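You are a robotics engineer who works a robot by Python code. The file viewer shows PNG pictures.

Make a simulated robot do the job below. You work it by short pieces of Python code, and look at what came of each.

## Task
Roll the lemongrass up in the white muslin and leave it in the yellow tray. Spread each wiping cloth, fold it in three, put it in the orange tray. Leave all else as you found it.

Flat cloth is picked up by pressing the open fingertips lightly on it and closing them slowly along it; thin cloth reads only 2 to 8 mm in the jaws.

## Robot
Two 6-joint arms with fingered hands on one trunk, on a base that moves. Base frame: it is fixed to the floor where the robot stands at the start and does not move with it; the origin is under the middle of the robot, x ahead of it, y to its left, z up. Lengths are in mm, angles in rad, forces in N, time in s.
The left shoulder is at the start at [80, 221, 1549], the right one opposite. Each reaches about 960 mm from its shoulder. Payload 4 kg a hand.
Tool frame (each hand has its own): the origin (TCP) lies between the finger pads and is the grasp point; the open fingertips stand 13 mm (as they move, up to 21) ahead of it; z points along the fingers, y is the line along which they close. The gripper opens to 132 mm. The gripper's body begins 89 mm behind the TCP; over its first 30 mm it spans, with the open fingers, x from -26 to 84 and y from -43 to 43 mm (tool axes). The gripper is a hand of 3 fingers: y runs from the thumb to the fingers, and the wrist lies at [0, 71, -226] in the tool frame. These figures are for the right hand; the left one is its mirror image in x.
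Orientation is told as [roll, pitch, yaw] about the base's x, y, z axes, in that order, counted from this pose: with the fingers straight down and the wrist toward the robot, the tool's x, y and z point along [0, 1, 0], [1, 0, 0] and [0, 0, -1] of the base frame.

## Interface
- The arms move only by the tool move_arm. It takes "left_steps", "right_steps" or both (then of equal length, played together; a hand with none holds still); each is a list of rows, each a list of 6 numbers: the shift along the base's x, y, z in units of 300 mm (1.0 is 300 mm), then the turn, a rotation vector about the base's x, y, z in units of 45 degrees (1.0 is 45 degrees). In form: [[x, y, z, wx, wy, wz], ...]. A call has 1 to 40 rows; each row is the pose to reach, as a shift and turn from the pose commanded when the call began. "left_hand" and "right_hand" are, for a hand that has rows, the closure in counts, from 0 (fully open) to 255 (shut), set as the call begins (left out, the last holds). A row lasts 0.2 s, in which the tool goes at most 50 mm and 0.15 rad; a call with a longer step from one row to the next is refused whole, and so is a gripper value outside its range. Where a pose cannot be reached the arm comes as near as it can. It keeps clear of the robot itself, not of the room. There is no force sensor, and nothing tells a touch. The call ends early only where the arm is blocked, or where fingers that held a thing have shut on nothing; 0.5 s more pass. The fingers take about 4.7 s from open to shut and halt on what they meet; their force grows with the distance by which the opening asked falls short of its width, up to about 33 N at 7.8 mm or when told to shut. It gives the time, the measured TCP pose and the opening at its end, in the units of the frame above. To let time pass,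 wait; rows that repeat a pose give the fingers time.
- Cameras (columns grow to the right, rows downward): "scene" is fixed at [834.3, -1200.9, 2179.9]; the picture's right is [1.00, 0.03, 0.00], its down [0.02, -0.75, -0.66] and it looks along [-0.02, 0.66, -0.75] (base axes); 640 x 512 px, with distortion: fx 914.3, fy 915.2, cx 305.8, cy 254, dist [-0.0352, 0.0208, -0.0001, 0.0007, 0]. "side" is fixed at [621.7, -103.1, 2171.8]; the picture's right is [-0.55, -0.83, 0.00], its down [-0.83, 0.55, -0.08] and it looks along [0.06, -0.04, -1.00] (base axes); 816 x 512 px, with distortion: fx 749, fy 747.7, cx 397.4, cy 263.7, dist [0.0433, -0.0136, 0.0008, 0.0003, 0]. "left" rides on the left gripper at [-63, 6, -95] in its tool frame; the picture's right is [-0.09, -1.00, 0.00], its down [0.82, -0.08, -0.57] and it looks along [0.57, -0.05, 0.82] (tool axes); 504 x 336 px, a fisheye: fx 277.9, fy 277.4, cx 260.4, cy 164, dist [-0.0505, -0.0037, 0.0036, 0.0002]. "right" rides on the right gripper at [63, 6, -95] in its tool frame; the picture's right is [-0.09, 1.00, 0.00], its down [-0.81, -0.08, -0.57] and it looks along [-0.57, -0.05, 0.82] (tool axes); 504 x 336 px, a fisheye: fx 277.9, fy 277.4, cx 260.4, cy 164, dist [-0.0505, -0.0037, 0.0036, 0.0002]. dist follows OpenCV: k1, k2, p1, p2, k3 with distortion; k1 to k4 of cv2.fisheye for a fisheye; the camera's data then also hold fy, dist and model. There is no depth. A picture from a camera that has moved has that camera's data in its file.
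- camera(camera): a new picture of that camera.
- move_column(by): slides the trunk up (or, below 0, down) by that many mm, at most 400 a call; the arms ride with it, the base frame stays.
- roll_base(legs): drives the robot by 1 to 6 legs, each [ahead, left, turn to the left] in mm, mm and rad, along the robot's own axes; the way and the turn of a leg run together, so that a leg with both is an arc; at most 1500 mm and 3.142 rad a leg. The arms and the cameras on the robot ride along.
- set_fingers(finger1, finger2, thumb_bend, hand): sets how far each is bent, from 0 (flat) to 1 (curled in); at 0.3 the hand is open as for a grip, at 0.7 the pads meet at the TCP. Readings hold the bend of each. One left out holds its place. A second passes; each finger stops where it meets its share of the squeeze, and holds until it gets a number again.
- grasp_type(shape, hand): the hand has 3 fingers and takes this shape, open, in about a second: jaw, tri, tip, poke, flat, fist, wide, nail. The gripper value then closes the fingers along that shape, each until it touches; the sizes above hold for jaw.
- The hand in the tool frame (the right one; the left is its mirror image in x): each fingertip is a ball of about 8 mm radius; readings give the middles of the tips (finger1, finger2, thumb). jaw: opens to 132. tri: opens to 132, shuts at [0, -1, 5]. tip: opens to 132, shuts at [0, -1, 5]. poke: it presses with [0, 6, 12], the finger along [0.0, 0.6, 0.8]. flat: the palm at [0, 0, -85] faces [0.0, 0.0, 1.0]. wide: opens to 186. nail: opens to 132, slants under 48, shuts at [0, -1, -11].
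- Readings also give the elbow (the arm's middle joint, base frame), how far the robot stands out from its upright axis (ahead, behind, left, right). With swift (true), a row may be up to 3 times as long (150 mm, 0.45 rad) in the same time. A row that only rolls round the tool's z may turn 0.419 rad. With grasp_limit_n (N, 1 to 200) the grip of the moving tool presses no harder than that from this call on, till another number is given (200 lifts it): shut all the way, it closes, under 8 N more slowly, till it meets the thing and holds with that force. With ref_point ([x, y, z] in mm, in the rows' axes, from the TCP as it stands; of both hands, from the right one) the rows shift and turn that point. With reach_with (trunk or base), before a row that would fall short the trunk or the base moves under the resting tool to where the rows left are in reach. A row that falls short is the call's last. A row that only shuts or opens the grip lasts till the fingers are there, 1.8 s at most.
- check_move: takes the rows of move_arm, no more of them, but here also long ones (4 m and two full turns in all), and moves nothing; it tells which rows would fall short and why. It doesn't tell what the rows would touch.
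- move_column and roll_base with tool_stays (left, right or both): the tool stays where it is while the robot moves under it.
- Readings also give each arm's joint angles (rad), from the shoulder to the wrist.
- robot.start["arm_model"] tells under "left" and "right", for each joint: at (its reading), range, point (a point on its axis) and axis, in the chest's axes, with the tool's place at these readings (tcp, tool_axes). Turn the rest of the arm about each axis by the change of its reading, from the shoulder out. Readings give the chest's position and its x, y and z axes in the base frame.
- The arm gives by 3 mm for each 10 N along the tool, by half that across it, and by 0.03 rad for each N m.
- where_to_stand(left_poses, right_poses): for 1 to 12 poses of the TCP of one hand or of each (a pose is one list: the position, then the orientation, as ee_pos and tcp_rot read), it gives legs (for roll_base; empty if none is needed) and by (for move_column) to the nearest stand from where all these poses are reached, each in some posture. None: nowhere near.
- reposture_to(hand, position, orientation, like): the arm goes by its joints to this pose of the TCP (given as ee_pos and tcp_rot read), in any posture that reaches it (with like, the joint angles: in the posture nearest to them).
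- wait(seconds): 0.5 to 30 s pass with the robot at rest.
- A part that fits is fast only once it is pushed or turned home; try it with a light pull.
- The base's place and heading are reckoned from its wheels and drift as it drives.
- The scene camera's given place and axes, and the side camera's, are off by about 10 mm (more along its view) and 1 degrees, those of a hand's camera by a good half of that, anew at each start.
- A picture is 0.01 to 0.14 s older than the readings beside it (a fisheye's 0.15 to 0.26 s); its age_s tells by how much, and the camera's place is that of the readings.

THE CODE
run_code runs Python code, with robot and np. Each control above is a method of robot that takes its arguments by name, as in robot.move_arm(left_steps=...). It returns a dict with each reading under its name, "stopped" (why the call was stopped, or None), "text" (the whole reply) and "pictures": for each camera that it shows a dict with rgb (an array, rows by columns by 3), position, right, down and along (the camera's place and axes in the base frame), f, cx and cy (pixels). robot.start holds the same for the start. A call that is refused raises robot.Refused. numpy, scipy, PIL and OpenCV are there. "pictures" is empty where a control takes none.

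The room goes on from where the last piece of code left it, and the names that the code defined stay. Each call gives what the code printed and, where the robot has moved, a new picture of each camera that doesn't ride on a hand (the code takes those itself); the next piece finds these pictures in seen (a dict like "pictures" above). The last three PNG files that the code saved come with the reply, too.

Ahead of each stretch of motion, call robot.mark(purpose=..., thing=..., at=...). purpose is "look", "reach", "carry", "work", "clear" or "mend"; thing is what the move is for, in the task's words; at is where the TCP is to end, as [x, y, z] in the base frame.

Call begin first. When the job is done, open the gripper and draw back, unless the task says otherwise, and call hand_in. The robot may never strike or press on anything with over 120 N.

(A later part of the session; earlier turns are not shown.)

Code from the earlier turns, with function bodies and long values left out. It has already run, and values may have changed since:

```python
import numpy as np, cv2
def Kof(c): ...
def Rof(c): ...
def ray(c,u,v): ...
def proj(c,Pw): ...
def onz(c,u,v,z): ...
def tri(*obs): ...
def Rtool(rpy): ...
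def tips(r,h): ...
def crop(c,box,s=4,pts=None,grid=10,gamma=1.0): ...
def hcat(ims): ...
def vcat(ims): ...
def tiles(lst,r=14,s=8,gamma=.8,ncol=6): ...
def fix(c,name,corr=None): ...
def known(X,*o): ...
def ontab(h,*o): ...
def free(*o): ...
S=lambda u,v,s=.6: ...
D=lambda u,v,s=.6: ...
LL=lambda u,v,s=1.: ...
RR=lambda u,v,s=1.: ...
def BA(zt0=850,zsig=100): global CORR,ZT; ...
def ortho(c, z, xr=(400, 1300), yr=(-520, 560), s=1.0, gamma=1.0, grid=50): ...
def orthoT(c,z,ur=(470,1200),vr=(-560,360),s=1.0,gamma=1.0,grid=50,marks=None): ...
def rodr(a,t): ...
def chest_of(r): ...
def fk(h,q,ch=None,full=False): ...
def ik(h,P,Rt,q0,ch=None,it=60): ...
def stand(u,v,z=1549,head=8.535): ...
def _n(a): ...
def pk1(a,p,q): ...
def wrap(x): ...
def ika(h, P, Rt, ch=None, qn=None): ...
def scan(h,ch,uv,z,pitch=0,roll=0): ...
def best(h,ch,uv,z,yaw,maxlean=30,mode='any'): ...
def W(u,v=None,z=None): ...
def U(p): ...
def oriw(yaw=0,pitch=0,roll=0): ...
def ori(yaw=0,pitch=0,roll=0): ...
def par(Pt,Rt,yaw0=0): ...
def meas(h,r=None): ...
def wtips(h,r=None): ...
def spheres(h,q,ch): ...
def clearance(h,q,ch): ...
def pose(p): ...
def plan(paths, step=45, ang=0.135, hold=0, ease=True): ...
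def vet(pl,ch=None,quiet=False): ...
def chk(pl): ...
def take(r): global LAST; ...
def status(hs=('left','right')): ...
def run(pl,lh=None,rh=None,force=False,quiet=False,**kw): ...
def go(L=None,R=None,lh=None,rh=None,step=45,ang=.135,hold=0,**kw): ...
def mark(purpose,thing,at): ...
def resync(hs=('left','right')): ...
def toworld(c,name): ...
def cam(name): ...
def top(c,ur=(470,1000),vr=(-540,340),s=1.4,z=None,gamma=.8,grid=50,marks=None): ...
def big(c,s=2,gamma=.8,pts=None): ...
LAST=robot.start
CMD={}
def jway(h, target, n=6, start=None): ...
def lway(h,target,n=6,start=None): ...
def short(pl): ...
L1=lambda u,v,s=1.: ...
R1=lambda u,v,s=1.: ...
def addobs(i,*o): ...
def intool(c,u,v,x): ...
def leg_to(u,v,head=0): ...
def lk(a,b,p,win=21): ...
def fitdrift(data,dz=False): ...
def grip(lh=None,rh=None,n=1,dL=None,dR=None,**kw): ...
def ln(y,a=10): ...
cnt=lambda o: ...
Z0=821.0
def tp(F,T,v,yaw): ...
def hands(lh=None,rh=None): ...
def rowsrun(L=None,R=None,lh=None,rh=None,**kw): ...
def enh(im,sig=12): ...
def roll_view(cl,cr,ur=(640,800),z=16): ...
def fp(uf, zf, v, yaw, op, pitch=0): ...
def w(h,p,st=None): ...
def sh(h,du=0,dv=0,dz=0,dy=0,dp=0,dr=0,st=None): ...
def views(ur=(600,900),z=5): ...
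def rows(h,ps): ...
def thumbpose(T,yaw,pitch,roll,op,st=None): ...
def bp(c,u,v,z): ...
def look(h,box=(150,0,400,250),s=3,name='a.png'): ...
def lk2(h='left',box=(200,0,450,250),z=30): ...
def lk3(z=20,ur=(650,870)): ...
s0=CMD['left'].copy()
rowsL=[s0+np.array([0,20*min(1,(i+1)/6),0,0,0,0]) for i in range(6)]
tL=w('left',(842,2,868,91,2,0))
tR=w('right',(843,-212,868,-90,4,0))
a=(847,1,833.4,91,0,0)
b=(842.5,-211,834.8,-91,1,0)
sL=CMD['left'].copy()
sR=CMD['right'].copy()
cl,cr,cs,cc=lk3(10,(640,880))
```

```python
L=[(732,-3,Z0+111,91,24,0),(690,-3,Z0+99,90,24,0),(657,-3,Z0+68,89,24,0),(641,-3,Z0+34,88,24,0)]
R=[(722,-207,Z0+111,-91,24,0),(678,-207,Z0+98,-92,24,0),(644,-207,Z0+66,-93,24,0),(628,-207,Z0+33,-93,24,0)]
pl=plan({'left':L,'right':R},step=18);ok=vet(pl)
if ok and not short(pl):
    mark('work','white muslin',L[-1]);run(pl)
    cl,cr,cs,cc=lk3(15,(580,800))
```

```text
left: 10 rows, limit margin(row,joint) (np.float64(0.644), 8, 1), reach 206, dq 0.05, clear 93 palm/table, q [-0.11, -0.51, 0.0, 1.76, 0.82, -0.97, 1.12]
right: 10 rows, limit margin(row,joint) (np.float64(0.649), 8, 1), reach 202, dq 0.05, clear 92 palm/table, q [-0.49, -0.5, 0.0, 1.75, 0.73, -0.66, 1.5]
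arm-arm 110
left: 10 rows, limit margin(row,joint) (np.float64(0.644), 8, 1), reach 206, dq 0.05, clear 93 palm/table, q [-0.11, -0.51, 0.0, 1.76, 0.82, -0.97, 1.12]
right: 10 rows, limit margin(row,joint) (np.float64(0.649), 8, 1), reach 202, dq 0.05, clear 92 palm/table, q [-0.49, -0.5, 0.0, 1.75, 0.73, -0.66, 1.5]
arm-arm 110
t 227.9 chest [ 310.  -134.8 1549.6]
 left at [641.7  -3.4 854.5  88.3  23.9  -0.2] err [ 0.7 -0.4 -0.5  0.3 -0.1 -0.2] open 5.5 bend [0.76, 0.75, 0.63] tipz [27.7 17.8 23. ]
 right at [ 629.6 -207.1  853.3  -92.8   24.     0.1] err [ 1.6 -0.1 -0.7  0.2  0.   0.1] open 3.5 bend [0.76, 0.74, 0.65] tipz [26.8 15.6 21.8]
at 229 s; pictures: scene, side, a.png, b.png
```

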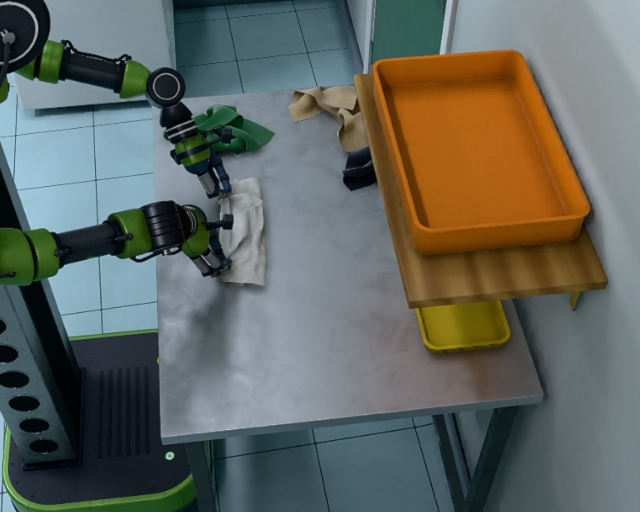

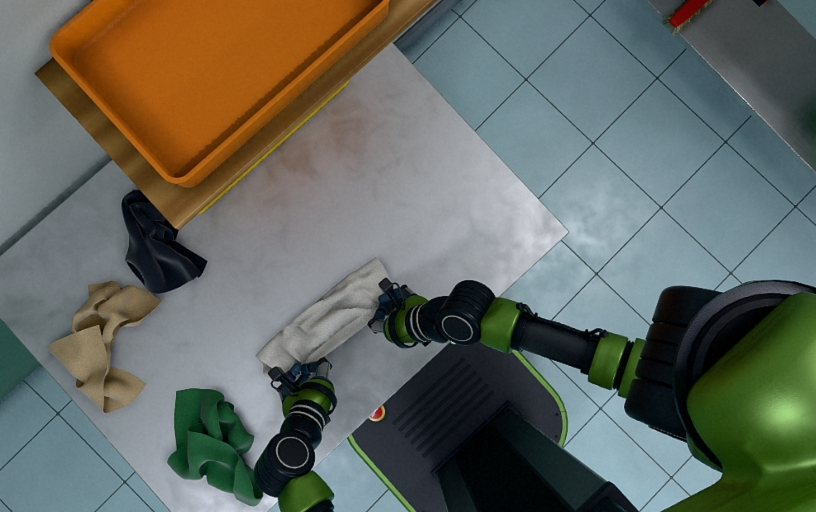

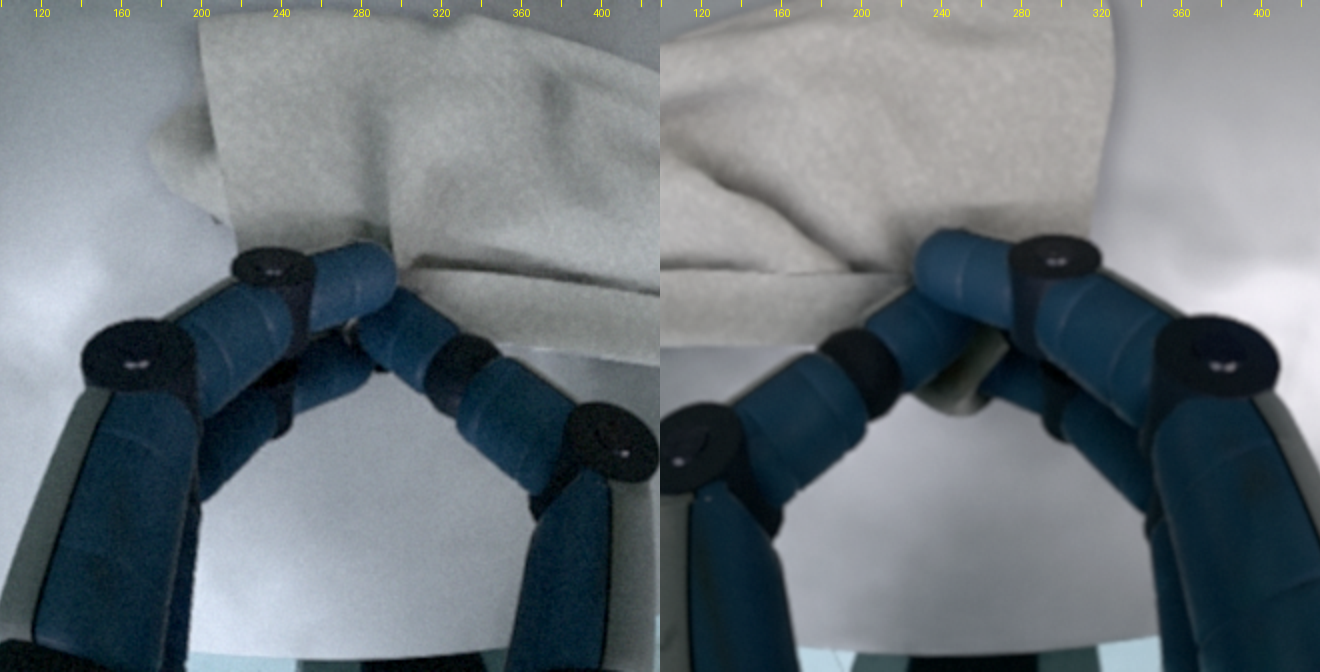

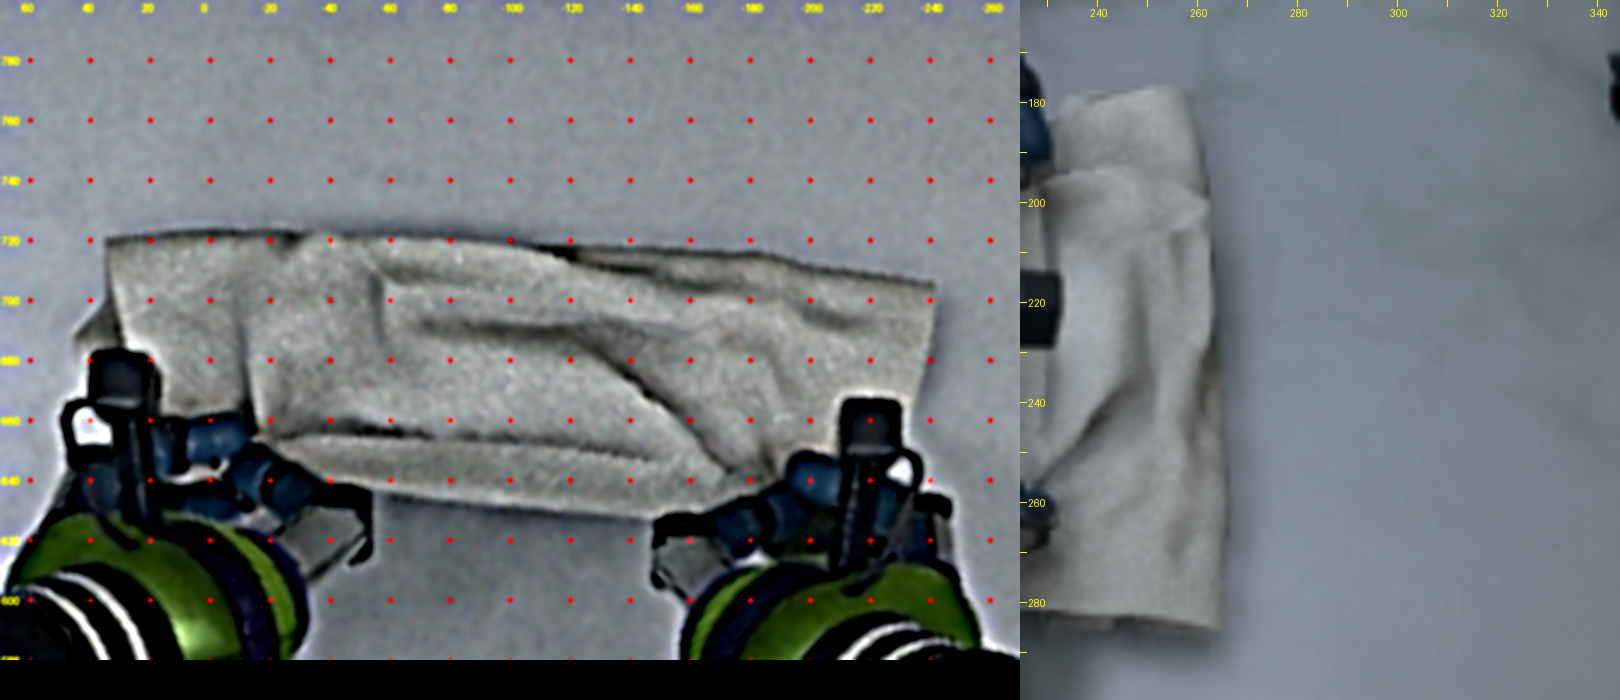

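```python
mark('clear','white muslin',sh('left',-30,10,50))
go(L=[sh('left',-5,0,-7,dp=6)],R=[sh('right',-5,0,-7,dp=6)],step=8,quiet=True)
sL=CMD['left'].copy();sR=CMD['right'].copy()
k=[1,2,3,4,5,6]
run({'left':np.array([sL+np.array([-1.5*i,2.5*i,0,0,0,0]) for i in k]),'right':np.array([sR+np.array([-1.5*i,-2.5*i,0,0,0,0]) for i in k])},cnt(34),cnt(34),quiet=True)
go(L=[sh('left',-8,2,20,dp=-4),sh('left',0,4,55,dp=-14)],R=[sh('right',-8,-2,20,dp=-4),sh('right',0,-4,55,dp=-14)],step=25)
cl,cr,cs,cc=lk3(15,(580,800))
```

```text
left: 3 rows, limit margin(row,joint) (np.float64(0.565), 0, 1), reach 221, dq 0.15, clear 102 palm/table, q [0.0, -0.52, 0.0, 1.95, 0.74, -1.28, 1.27]
right: 3 rows, limit margin(row,joint) (np.float64(0.564), 0, 1), reach 218, dq 0.20, clear 101 palm/table, q [-0.35, -0.53, 0.0, 1.95, 0.68, -0.99, 1.61]
arm-arm 144
t 232.5 chest [ 310.6 -134.7 1549.7]
 left at [628.6  16.2 902.3  87.8  16.   -0.3] err [ 1.6  0.2 -0.7 -0.2 -0.  -0.3] open 34.3 bend [0.6, 0.6, 0.6] tipz [70.6 64.2 68.9]
 right at [ 615.6 -226.3  900.9  -92.9   16.    -0.2] err [ 1.6 -0.3 -1.1  0.1 -0.  -0.2] open 35.2 bend [0.6, 0.6, 0.59] tipz [69.6 62.  67.5]
at 233 s; pictures: scene, side, a.png, b.png
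```

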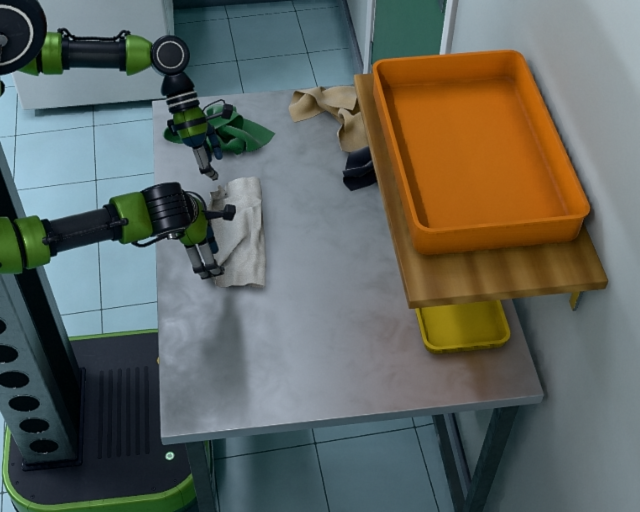

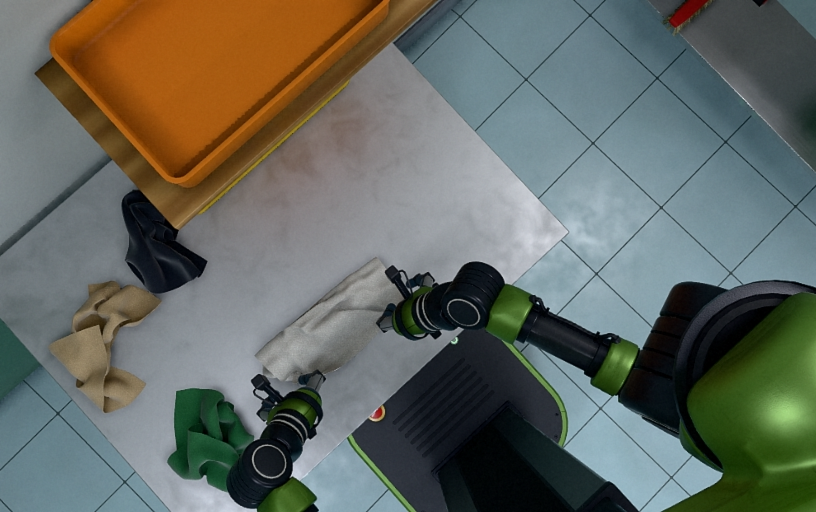

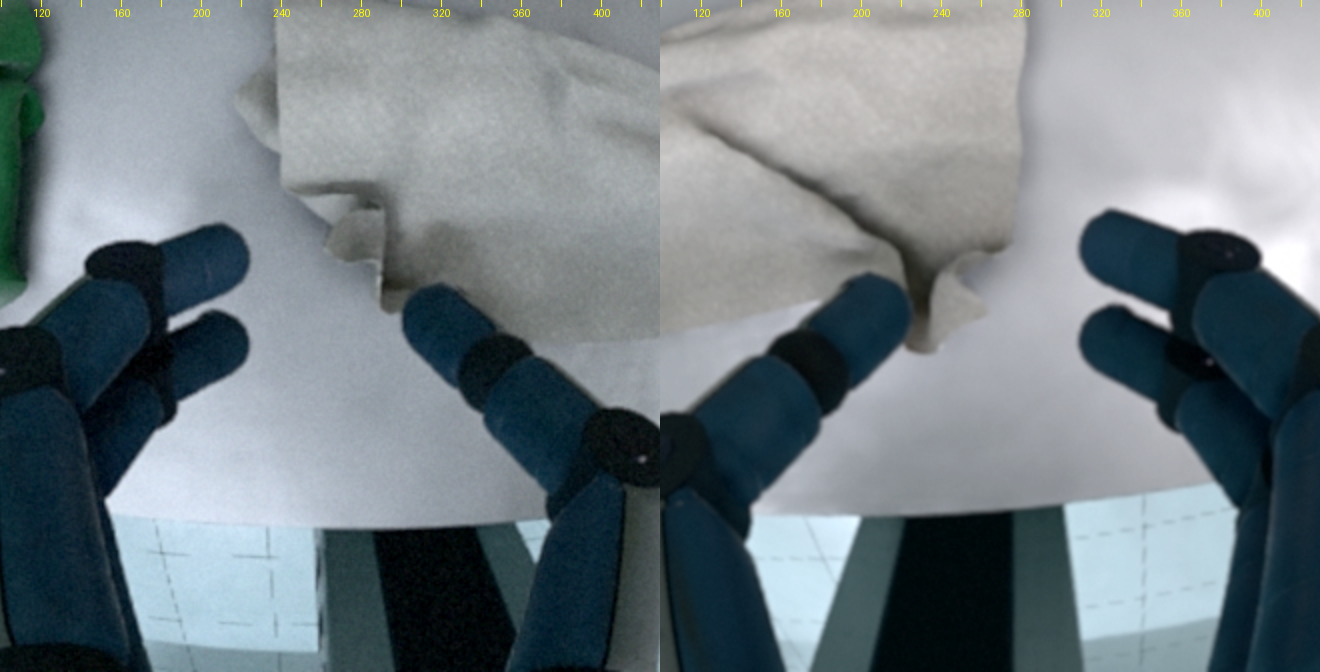

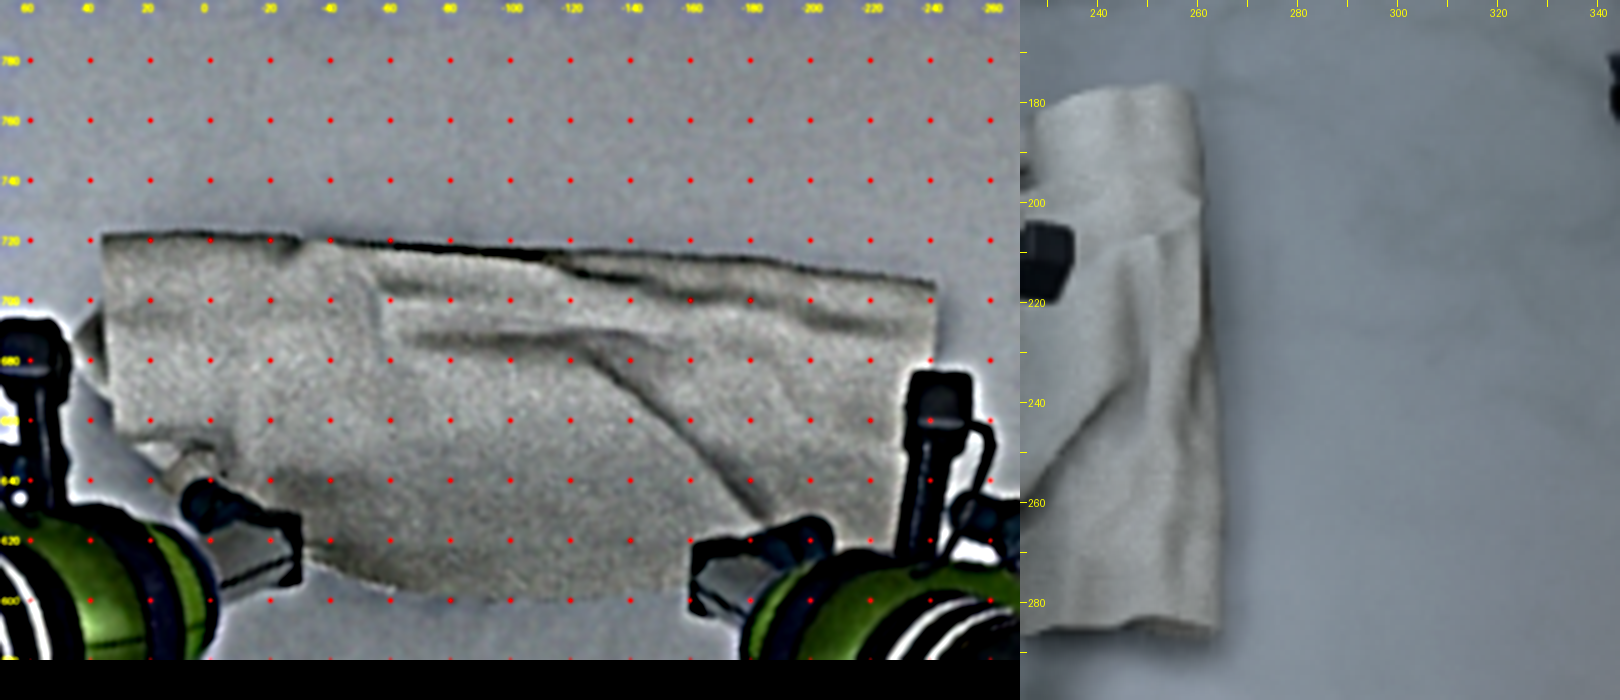

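```python
def stroke(uL,uR,dL,dR,zL=851,zR=853,vL=-24,vR=-172,op=16,up=18):
    mark('reach','white muslin',(uL,vL,zL))
    go(L=[(uL,vL,zL+up,90,0,0),(uL,vL,zL,90,0,0,7)],R=[(uR,vR,zR+up,-90,0,0),(uR,vR,zR,-90,0,0)],lh=cnt(op),rh=cnt(op),step=30,quiet=True)
    status()
    mark('work','white muslin',(uL+dL,vL,zL))
    go(L=[sh('left',dL)],R=[sh('right',dR)],step=10,quiet=True);status()
stroke(663,653,82,96)
cl,cr,cs,cc=lk3(15,(600,820))
```

```text
left at [664.6 -24.1 851.   90.1   0.1   0. ] err [ 1.6 -0.1  0.   0.1  0.1  0. ] open 15.4 bend [0.66, 0.65, 0.65] tipz [16.  15.3 16.4]
 right at [ 654.7 -171.9  851.9  -89.9   -0.1   -0.1] err [ 1.7  0.1 -1.1  0.1 -0.1 -0.1] open 16.1 bend [0.66, 0.65, 0.65] tipz [17.1 17.3 18.4]
 left at [747.8 -24.2 852.2  90.1   0.2  -0.1] err [ 2.8 -0.2  1.2  0.1  0.2 -0.1] open 15.9 bend [0.65, 0.65, 0.65] tipz [17.  16.2 19.1]
 right at [ 751.  -172.4  852.1  -89.9   -0.1   -0.1] err [ 2.  -0.4 -0.9  0.1 -0.1 -0.1] open 16.1 bend [0.65, 0.65, 0.65] tipz [16.4 17.5 18.6]
at 239 s; pictures: scene, side, a.png, b.png
```

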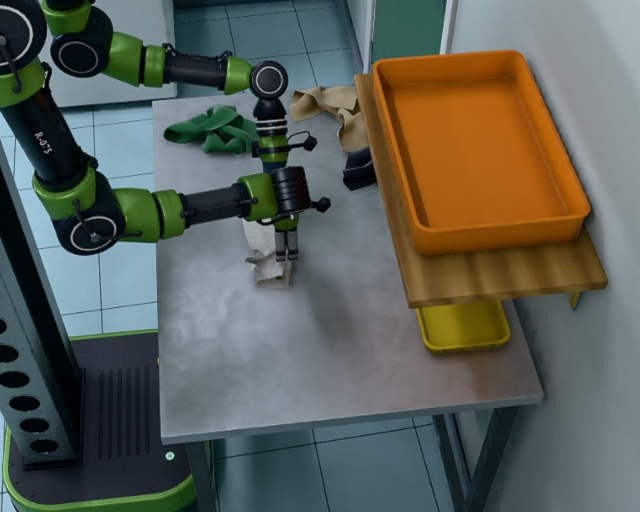

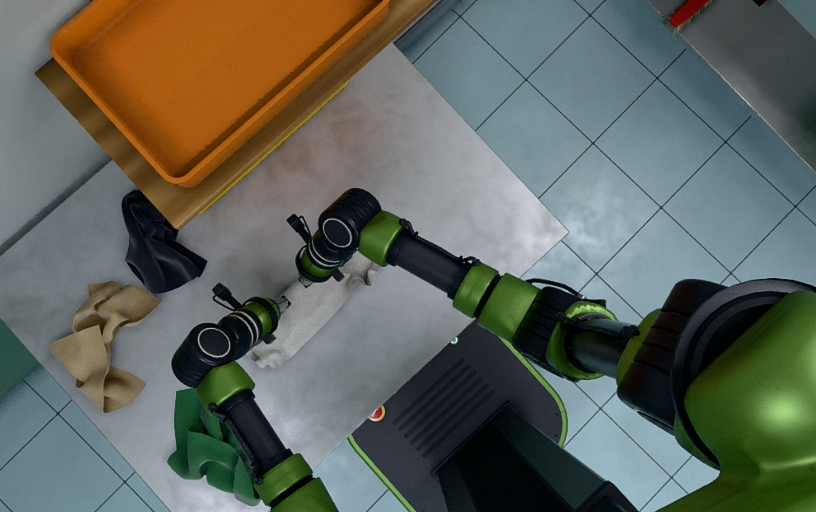

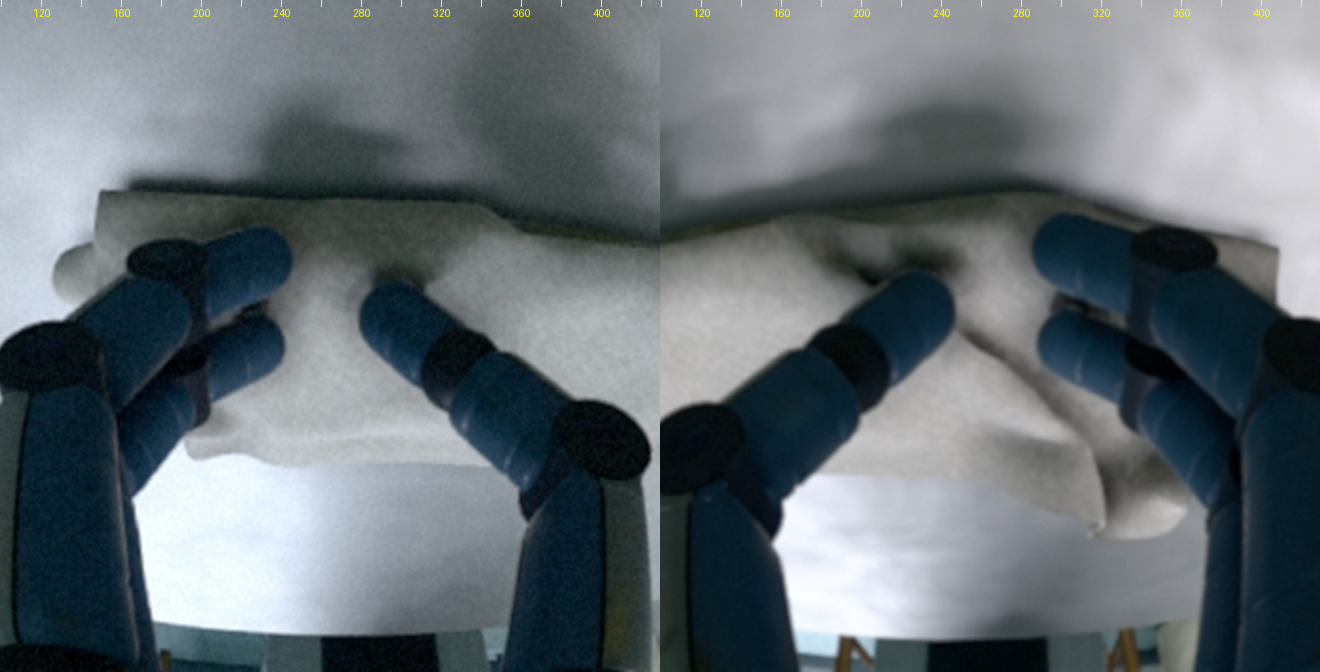

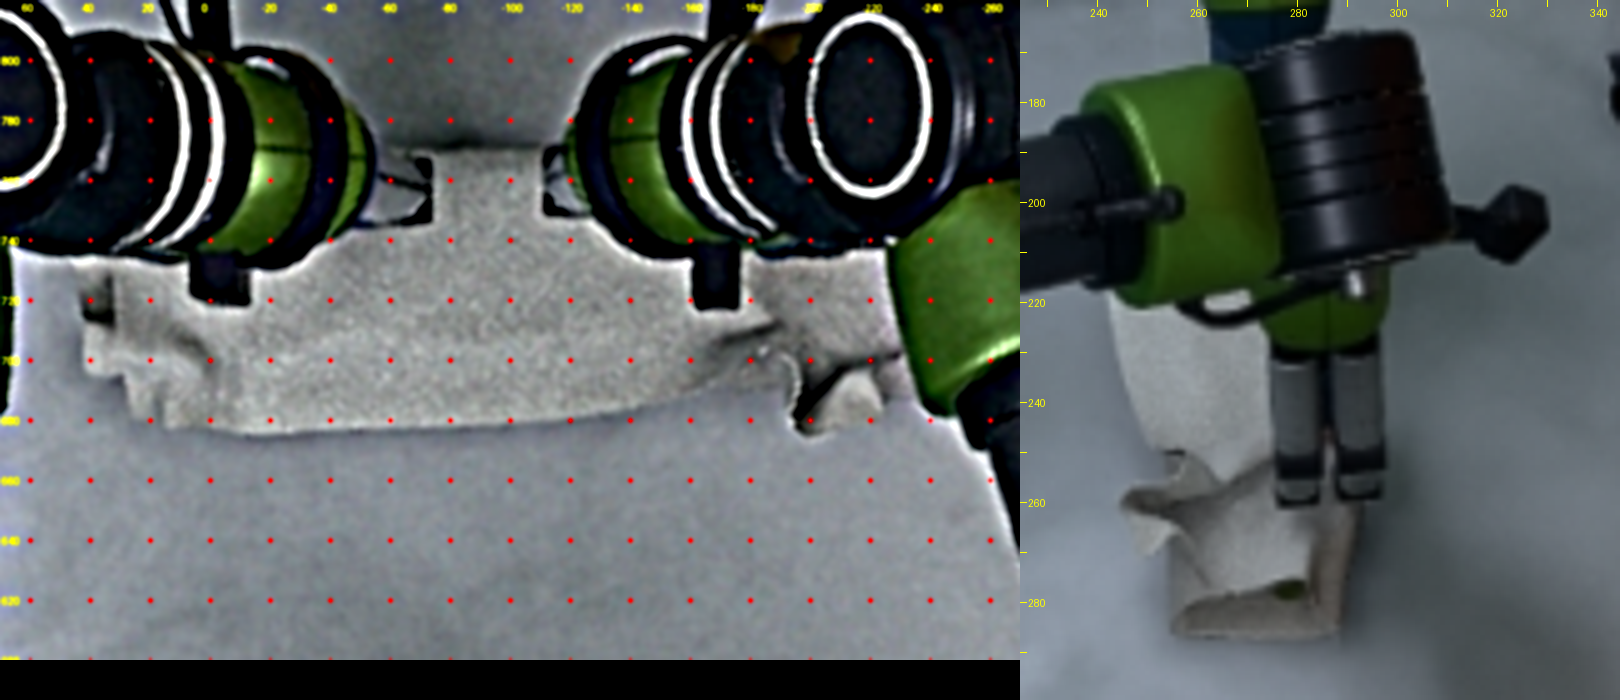

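```python
mark('reach','white muslin',(716,-24,851))
go(L=[sh('left',-3,0,14),(720,-24,870,90,0,0),(716,-24,851,90,0,0,8)],R=[sh('right',-3,0,14),(718,-172,871,-90,0,0),(713,-172,850.5,-90,0,0)],step=25,quiet=True);status()
mark('work','white muslin',sh('left',60))
go(L=[sh('left',60)],R=[sh('right',66)],step=10,quiet=True);status()
cl,cr,cs,cc=lk3(15,(640,860))
```

```text
left at [717.2 -23.6 850.6  90.1   0.1   0. ] err [ 1.2  0.4 -0.4  0.1  0.1  0. ] open 16.8 bend [0.65, 0.65, 0.65] tipz [15.4 14.7 16.5]
 right at [ 715.3 -171.5  851.8  -89.9   -0.     0. ] err [ 2.3  0.5  1.3  0.1 -0.   0. ] open 16.3 bend [0.65, 0.65, 0.65] tipz [16.1 17.1 18.4]
 left at [778.3 -24.  852.1  90.    0.2   0.1] err [ 2.3  0.   1.1 -0.   0.2  0.1] open 15.0 bend [0.66, 0.65, 0.66] tipz [17.4 16.2 17.5]
 right at [ 781.1 -172.1  850.4  -89.9   -0.1   -0.1] err [ 2.1 -0.1 -0.1  0.1 -0.1 -0.1] open 16.8 bend [0.65, 0.65, 0.65] tipz [14.3 15.8 16.1]
at 243 s; pictures: scene, side, a.png, b.png
```

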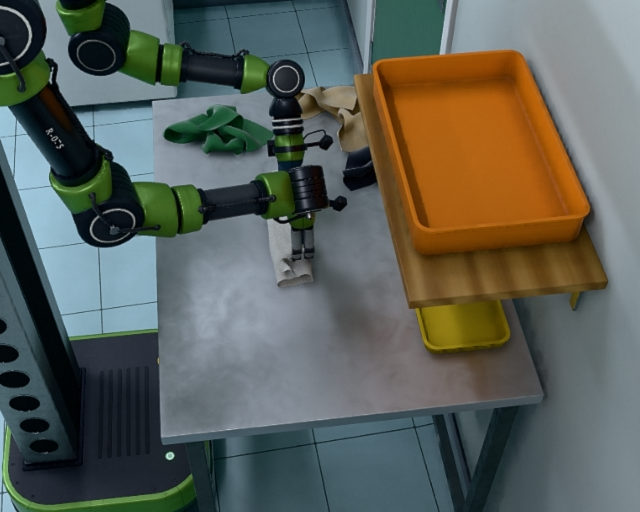

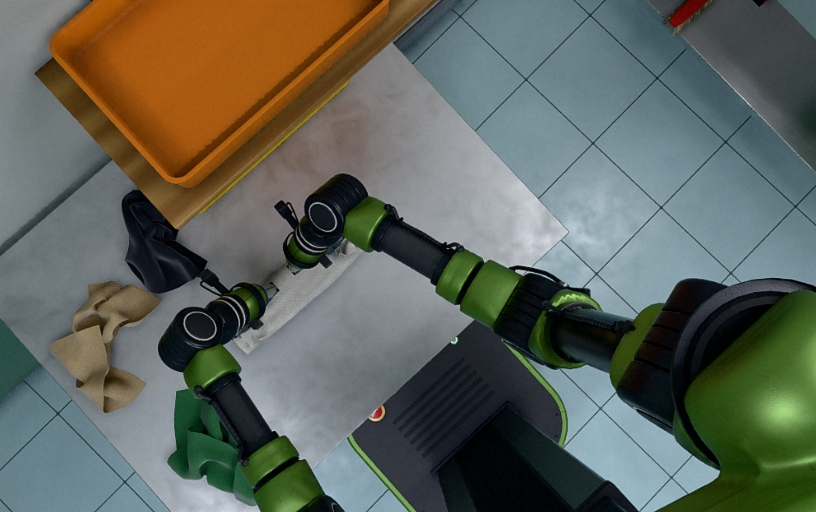

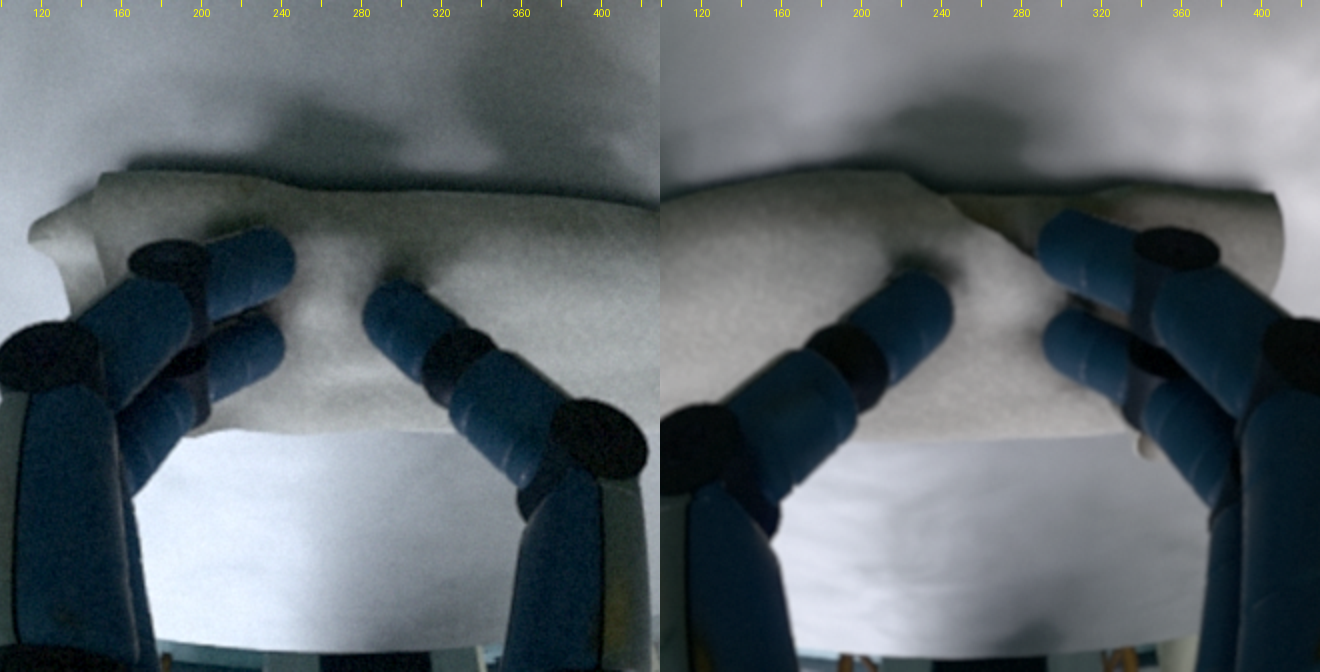

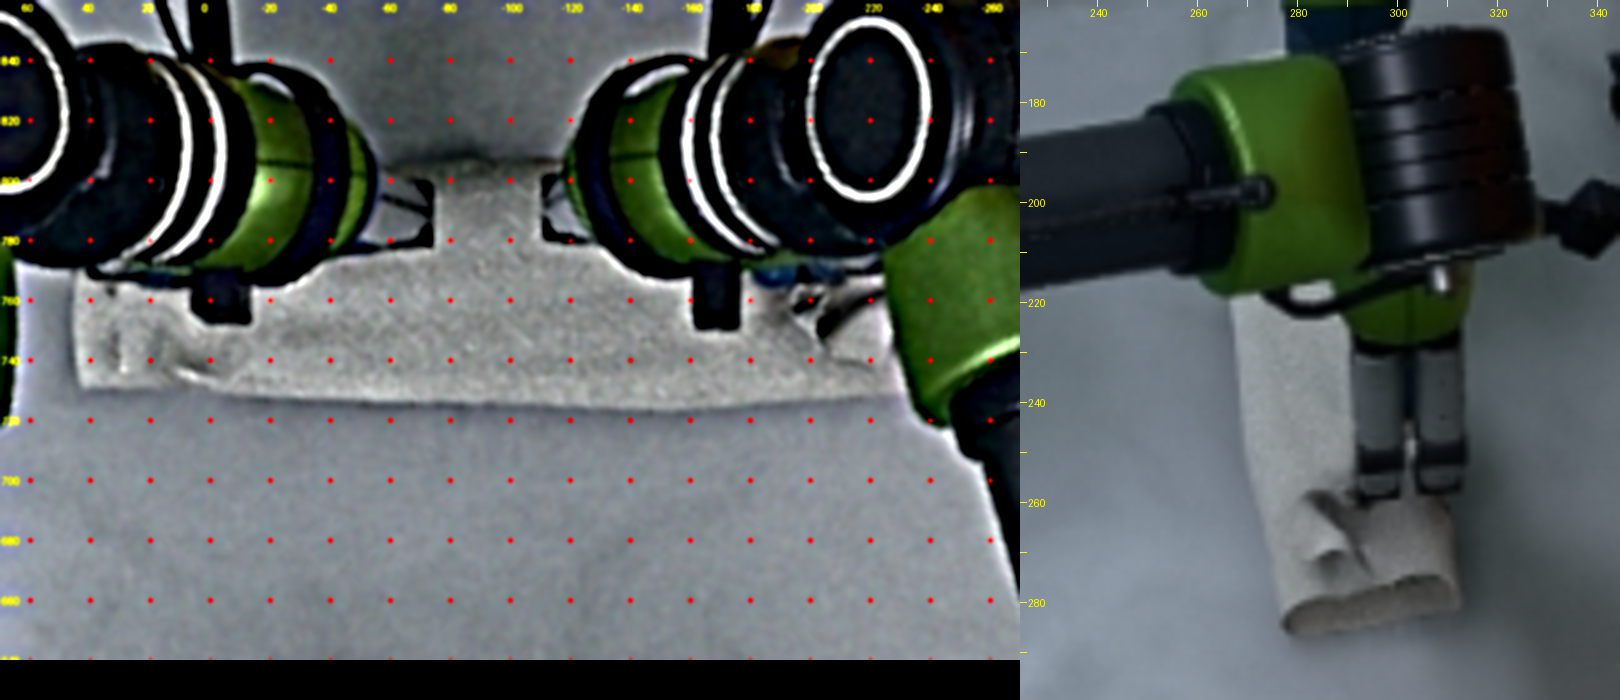

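```python
import inspect
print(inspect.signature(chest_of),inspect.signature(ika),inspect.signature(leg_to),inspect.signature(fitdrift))
ch=chest_of(LAST);print(ch)
def chs(dv=0,dz=0,du=0):
    c=chest_of(LAST);p=W(U(c[0])+[du,dv,dz]);return (p,)+tuple(c[1:])
def ev(h,p,c,q0=None):
    q,mg,rs=ika(h,*pose(np.array(p,float)),c,q0) if q0 is not None else ika(h,*pose(np.array(p,float)),c)
    cl_=clearance(h,q,c);return q,round(float(mg),2),round(float(rs)),round(float(cl_[0])),cl_[1]
for dz in(-100,-150,-200,-250,-300):
    print('dz',dz)
    for h,y,v0,v1 in(('left',-180,-30,-172),('right',180,-165,-307)):
        print(' ',h,'pick',ev(h,(765,v0,835,y,0,0),chs(0,dz))[1:],end=' | ')
        for p in(12,20,30):
            print(p,ev(h,(1050,v1,845,y,p,0),chs(-115,dz))[1:],ev(h,(1030,v1,880,y,p+5,0),chs(-115,dz))[3],end='; ')
        print()
cc=cam('scene');crop(cc,(400,280,530,365),8,proj(cc,np.array([[975,-425,Z0+25],[1130,-425,Z0+25],[975,-425,Z0],[1130,-425,Z0]])),gamma=.9).save('a.png')
```

```text
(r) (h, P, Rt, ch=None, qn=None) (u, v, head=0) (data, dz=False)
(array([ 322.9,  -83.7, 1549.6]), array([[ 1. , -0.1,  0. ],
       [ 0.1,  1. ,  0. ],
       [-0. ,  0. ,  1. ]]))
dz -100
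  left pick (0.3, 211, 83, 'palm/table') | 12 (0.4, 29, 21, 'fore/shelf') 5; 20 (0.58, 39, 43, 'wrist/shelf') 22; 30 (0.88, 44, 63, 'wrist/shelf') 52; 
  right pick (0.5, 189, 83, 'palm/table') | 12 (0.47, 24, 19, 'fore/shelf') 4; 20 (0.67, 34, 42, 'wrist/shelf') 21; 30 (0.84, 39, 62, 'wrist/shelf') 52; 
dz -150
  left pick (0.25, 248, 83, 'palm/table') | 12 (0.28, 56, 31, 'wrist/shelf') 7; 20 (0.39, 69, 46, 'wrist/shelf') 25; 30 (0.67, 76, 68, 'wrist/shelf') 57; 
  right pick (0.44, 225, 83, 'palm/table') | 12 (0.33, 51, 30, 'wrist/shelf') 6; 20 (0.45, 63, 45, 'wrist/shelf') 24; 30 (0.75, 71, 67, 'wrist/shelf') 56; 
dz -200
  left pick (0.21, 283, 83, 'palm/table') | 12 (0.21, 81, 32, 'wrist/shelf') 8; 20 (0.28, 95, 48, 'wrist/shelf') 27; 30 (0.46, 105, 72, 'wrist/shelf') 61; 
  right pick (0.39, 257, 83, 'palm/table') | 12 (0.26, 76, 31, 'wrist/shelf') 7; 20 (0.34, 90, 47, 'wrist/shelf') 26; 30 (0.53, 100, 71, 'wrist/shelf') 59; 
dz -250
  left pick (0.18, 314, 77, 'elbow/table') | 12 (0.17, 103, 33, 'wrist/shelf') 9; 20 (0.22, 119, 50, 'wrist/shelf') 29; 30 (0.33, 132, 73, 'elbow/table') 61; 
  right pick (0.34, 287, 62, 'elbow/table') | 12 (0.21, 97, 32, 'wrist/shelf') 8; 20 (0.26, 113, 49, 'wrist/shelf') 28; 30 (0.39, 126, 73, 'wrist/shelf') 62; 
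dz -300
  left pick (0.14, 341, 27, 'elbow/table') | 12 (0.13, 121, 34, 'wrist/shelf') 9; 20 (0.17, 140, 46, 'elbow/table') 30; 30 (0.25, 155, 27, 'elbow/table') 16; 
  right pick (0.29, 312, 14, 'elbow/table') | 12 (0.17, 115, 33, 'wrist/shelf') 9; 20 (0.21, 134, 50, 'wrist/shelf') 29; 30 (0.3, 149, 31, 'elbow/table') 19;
at 244 s; pictures: a.png
```

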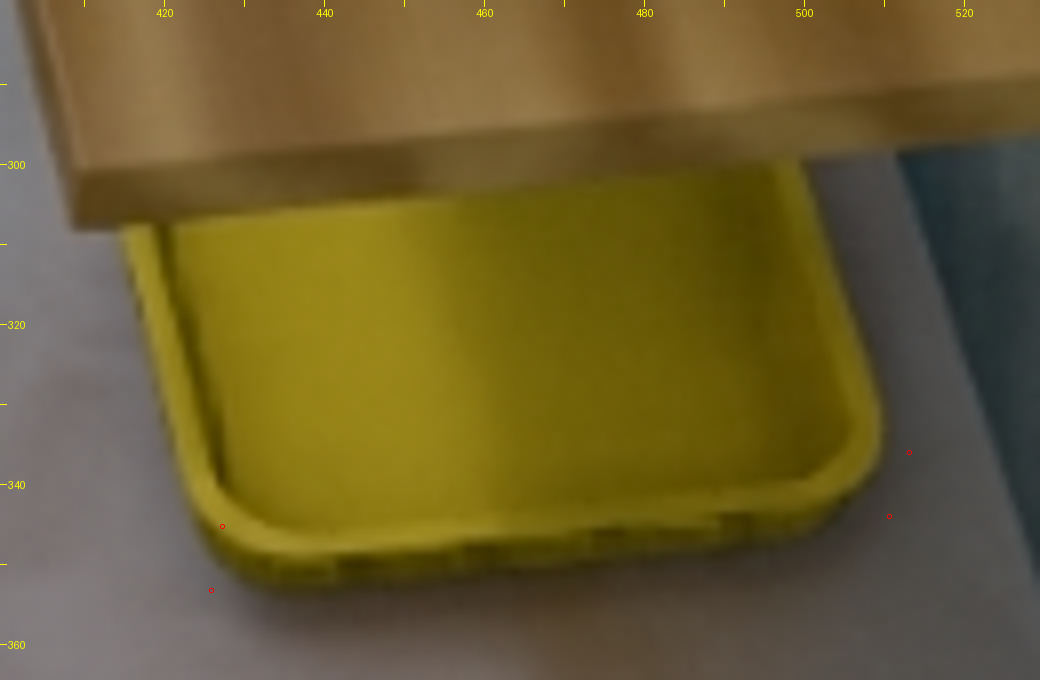

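```python
print([np.round(onz(cc,x,y,Z0+22)) for x,y in((415,310),(422,340),(440,349),(495,344),(509,333),(500,300))])
tL=w('left',(766,-32,Z0+70,-180,0,0));tR=w('right',(765,-166,Z0+70,180,0,0))
L=[(776,-14,885,86,3,0),(745,35,910,45,16,0),(720,70,915,0,22,0),(715,85,915,-45,16,0),(725,80,912,-90,6,0),(745,35,905,-135,2,0),tL]
R=[(778,-182,885,-86,3,0),(745,-232,910,-45,16,0),(720,-267,915,0,22,0),(715,-282,915,45,16,0),(725,-277,912,90,6,0),(745,-232,905,135,2,0),tR]
pl=plan({'left':L,'right':R},ang=.145);print(vet(pl),short(pl))
```

```text
[array([ 970., -344.,  843.]), array([ 969., -411.,  843.]), array([ 996., -434.,  843.]), array([1095., -436.,  843.]), array([1126., -416.,  843.]), array([1129., -342.,  843.])]
left: 34 rows, limit margin(row,joint) (np.float64(0.07), 13, 5), reach 140, dq 0.16, clear 106 wrist/shelf, q [-0.37, -0.13, 0.0, 1.64, -0.31, -0.88, -2.65]
right: 34 rows, limit margin(row,joint) (np.float64(0.015), 15, 5), reach 130, dq 0.15, clear 75 wrist/shelf, q [-0.55, -0.05, 0.0, 1.56, -0.43, -0.94, -2.44]
arm-arm -3
True False
at 244 s; pictures: scene, side
```

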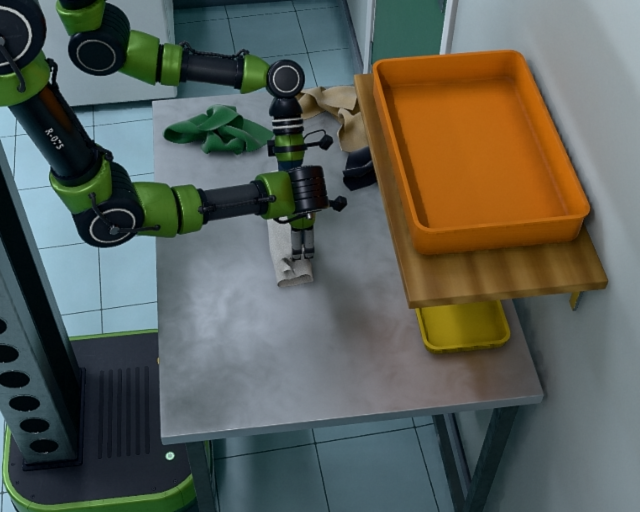

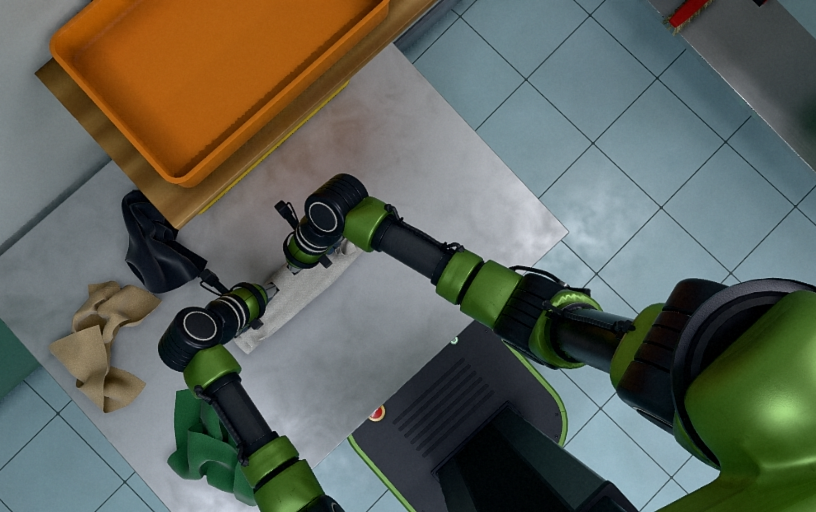

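```python
L=[(777,-18,880,88,2,0),(745,35,915,45,17,0),(720,70,925,0,25,0),(715,85,925,-45,21,0),(725,80,918,-90,7,0),(745,35,905,-135,2,0),tL]
R=[(779,-178,880,-88,2,0),(745,-232,915,-45,17,0),(720,-267,925,0,25,0),(715,-282,925,45,21,0),(725,-277,918,90,7,0),(745,-232,905,135,2,0),tR]
pl=plan({'left':L,'right':R},ang=.145)
mark('reach','lemongrass roll',tL)
run(pl,cnt(100),cnt(100))
cl,cr=hands();roll_view(cl,cr,(690,840),14)
```

```text
left: 34 rows, limit margin(row,joint) (np.float64(0.108), 12, 5), reach 139, dq 0.16, clear 106 wrist/shelf, q [-0.37, -0.13, 0.0, 1.64, -0.31, -0.88, -2.65]
right: 34 rows, limit margin(row,joint) (np.float64(0.06), 15, 5), reach 129, dq 0.15, clear 75 wrist/shelf, q [-0.55, -0.05, 0.0, 1.56, -0.43, -0.94, -2.44]
arm-arm -3
t 251.7 chest [ 311.8 -134.5 1549.6]
 left at [ 765.8  -32.2  890.9 -179.9    0.2    0. ] err [ 1.  -0.2 -0.2  0.1  0.2  0. ] open 100.5 bend [0.4, 0.4, 0.4] tipz [54.6 55.1 57.1]
 right at [ 766.2 -165.7  891.3  180.1   -0.1   -0. ] err [ 2.2  0.3 -1.   0.1 -0.1 -0. ] open 99.6 bend [0.4, 0.4, 0.4] tipz [54.8 55.5 57.3]
at 252 s; pictures: scene, side, a.png, b.png, c.png
```

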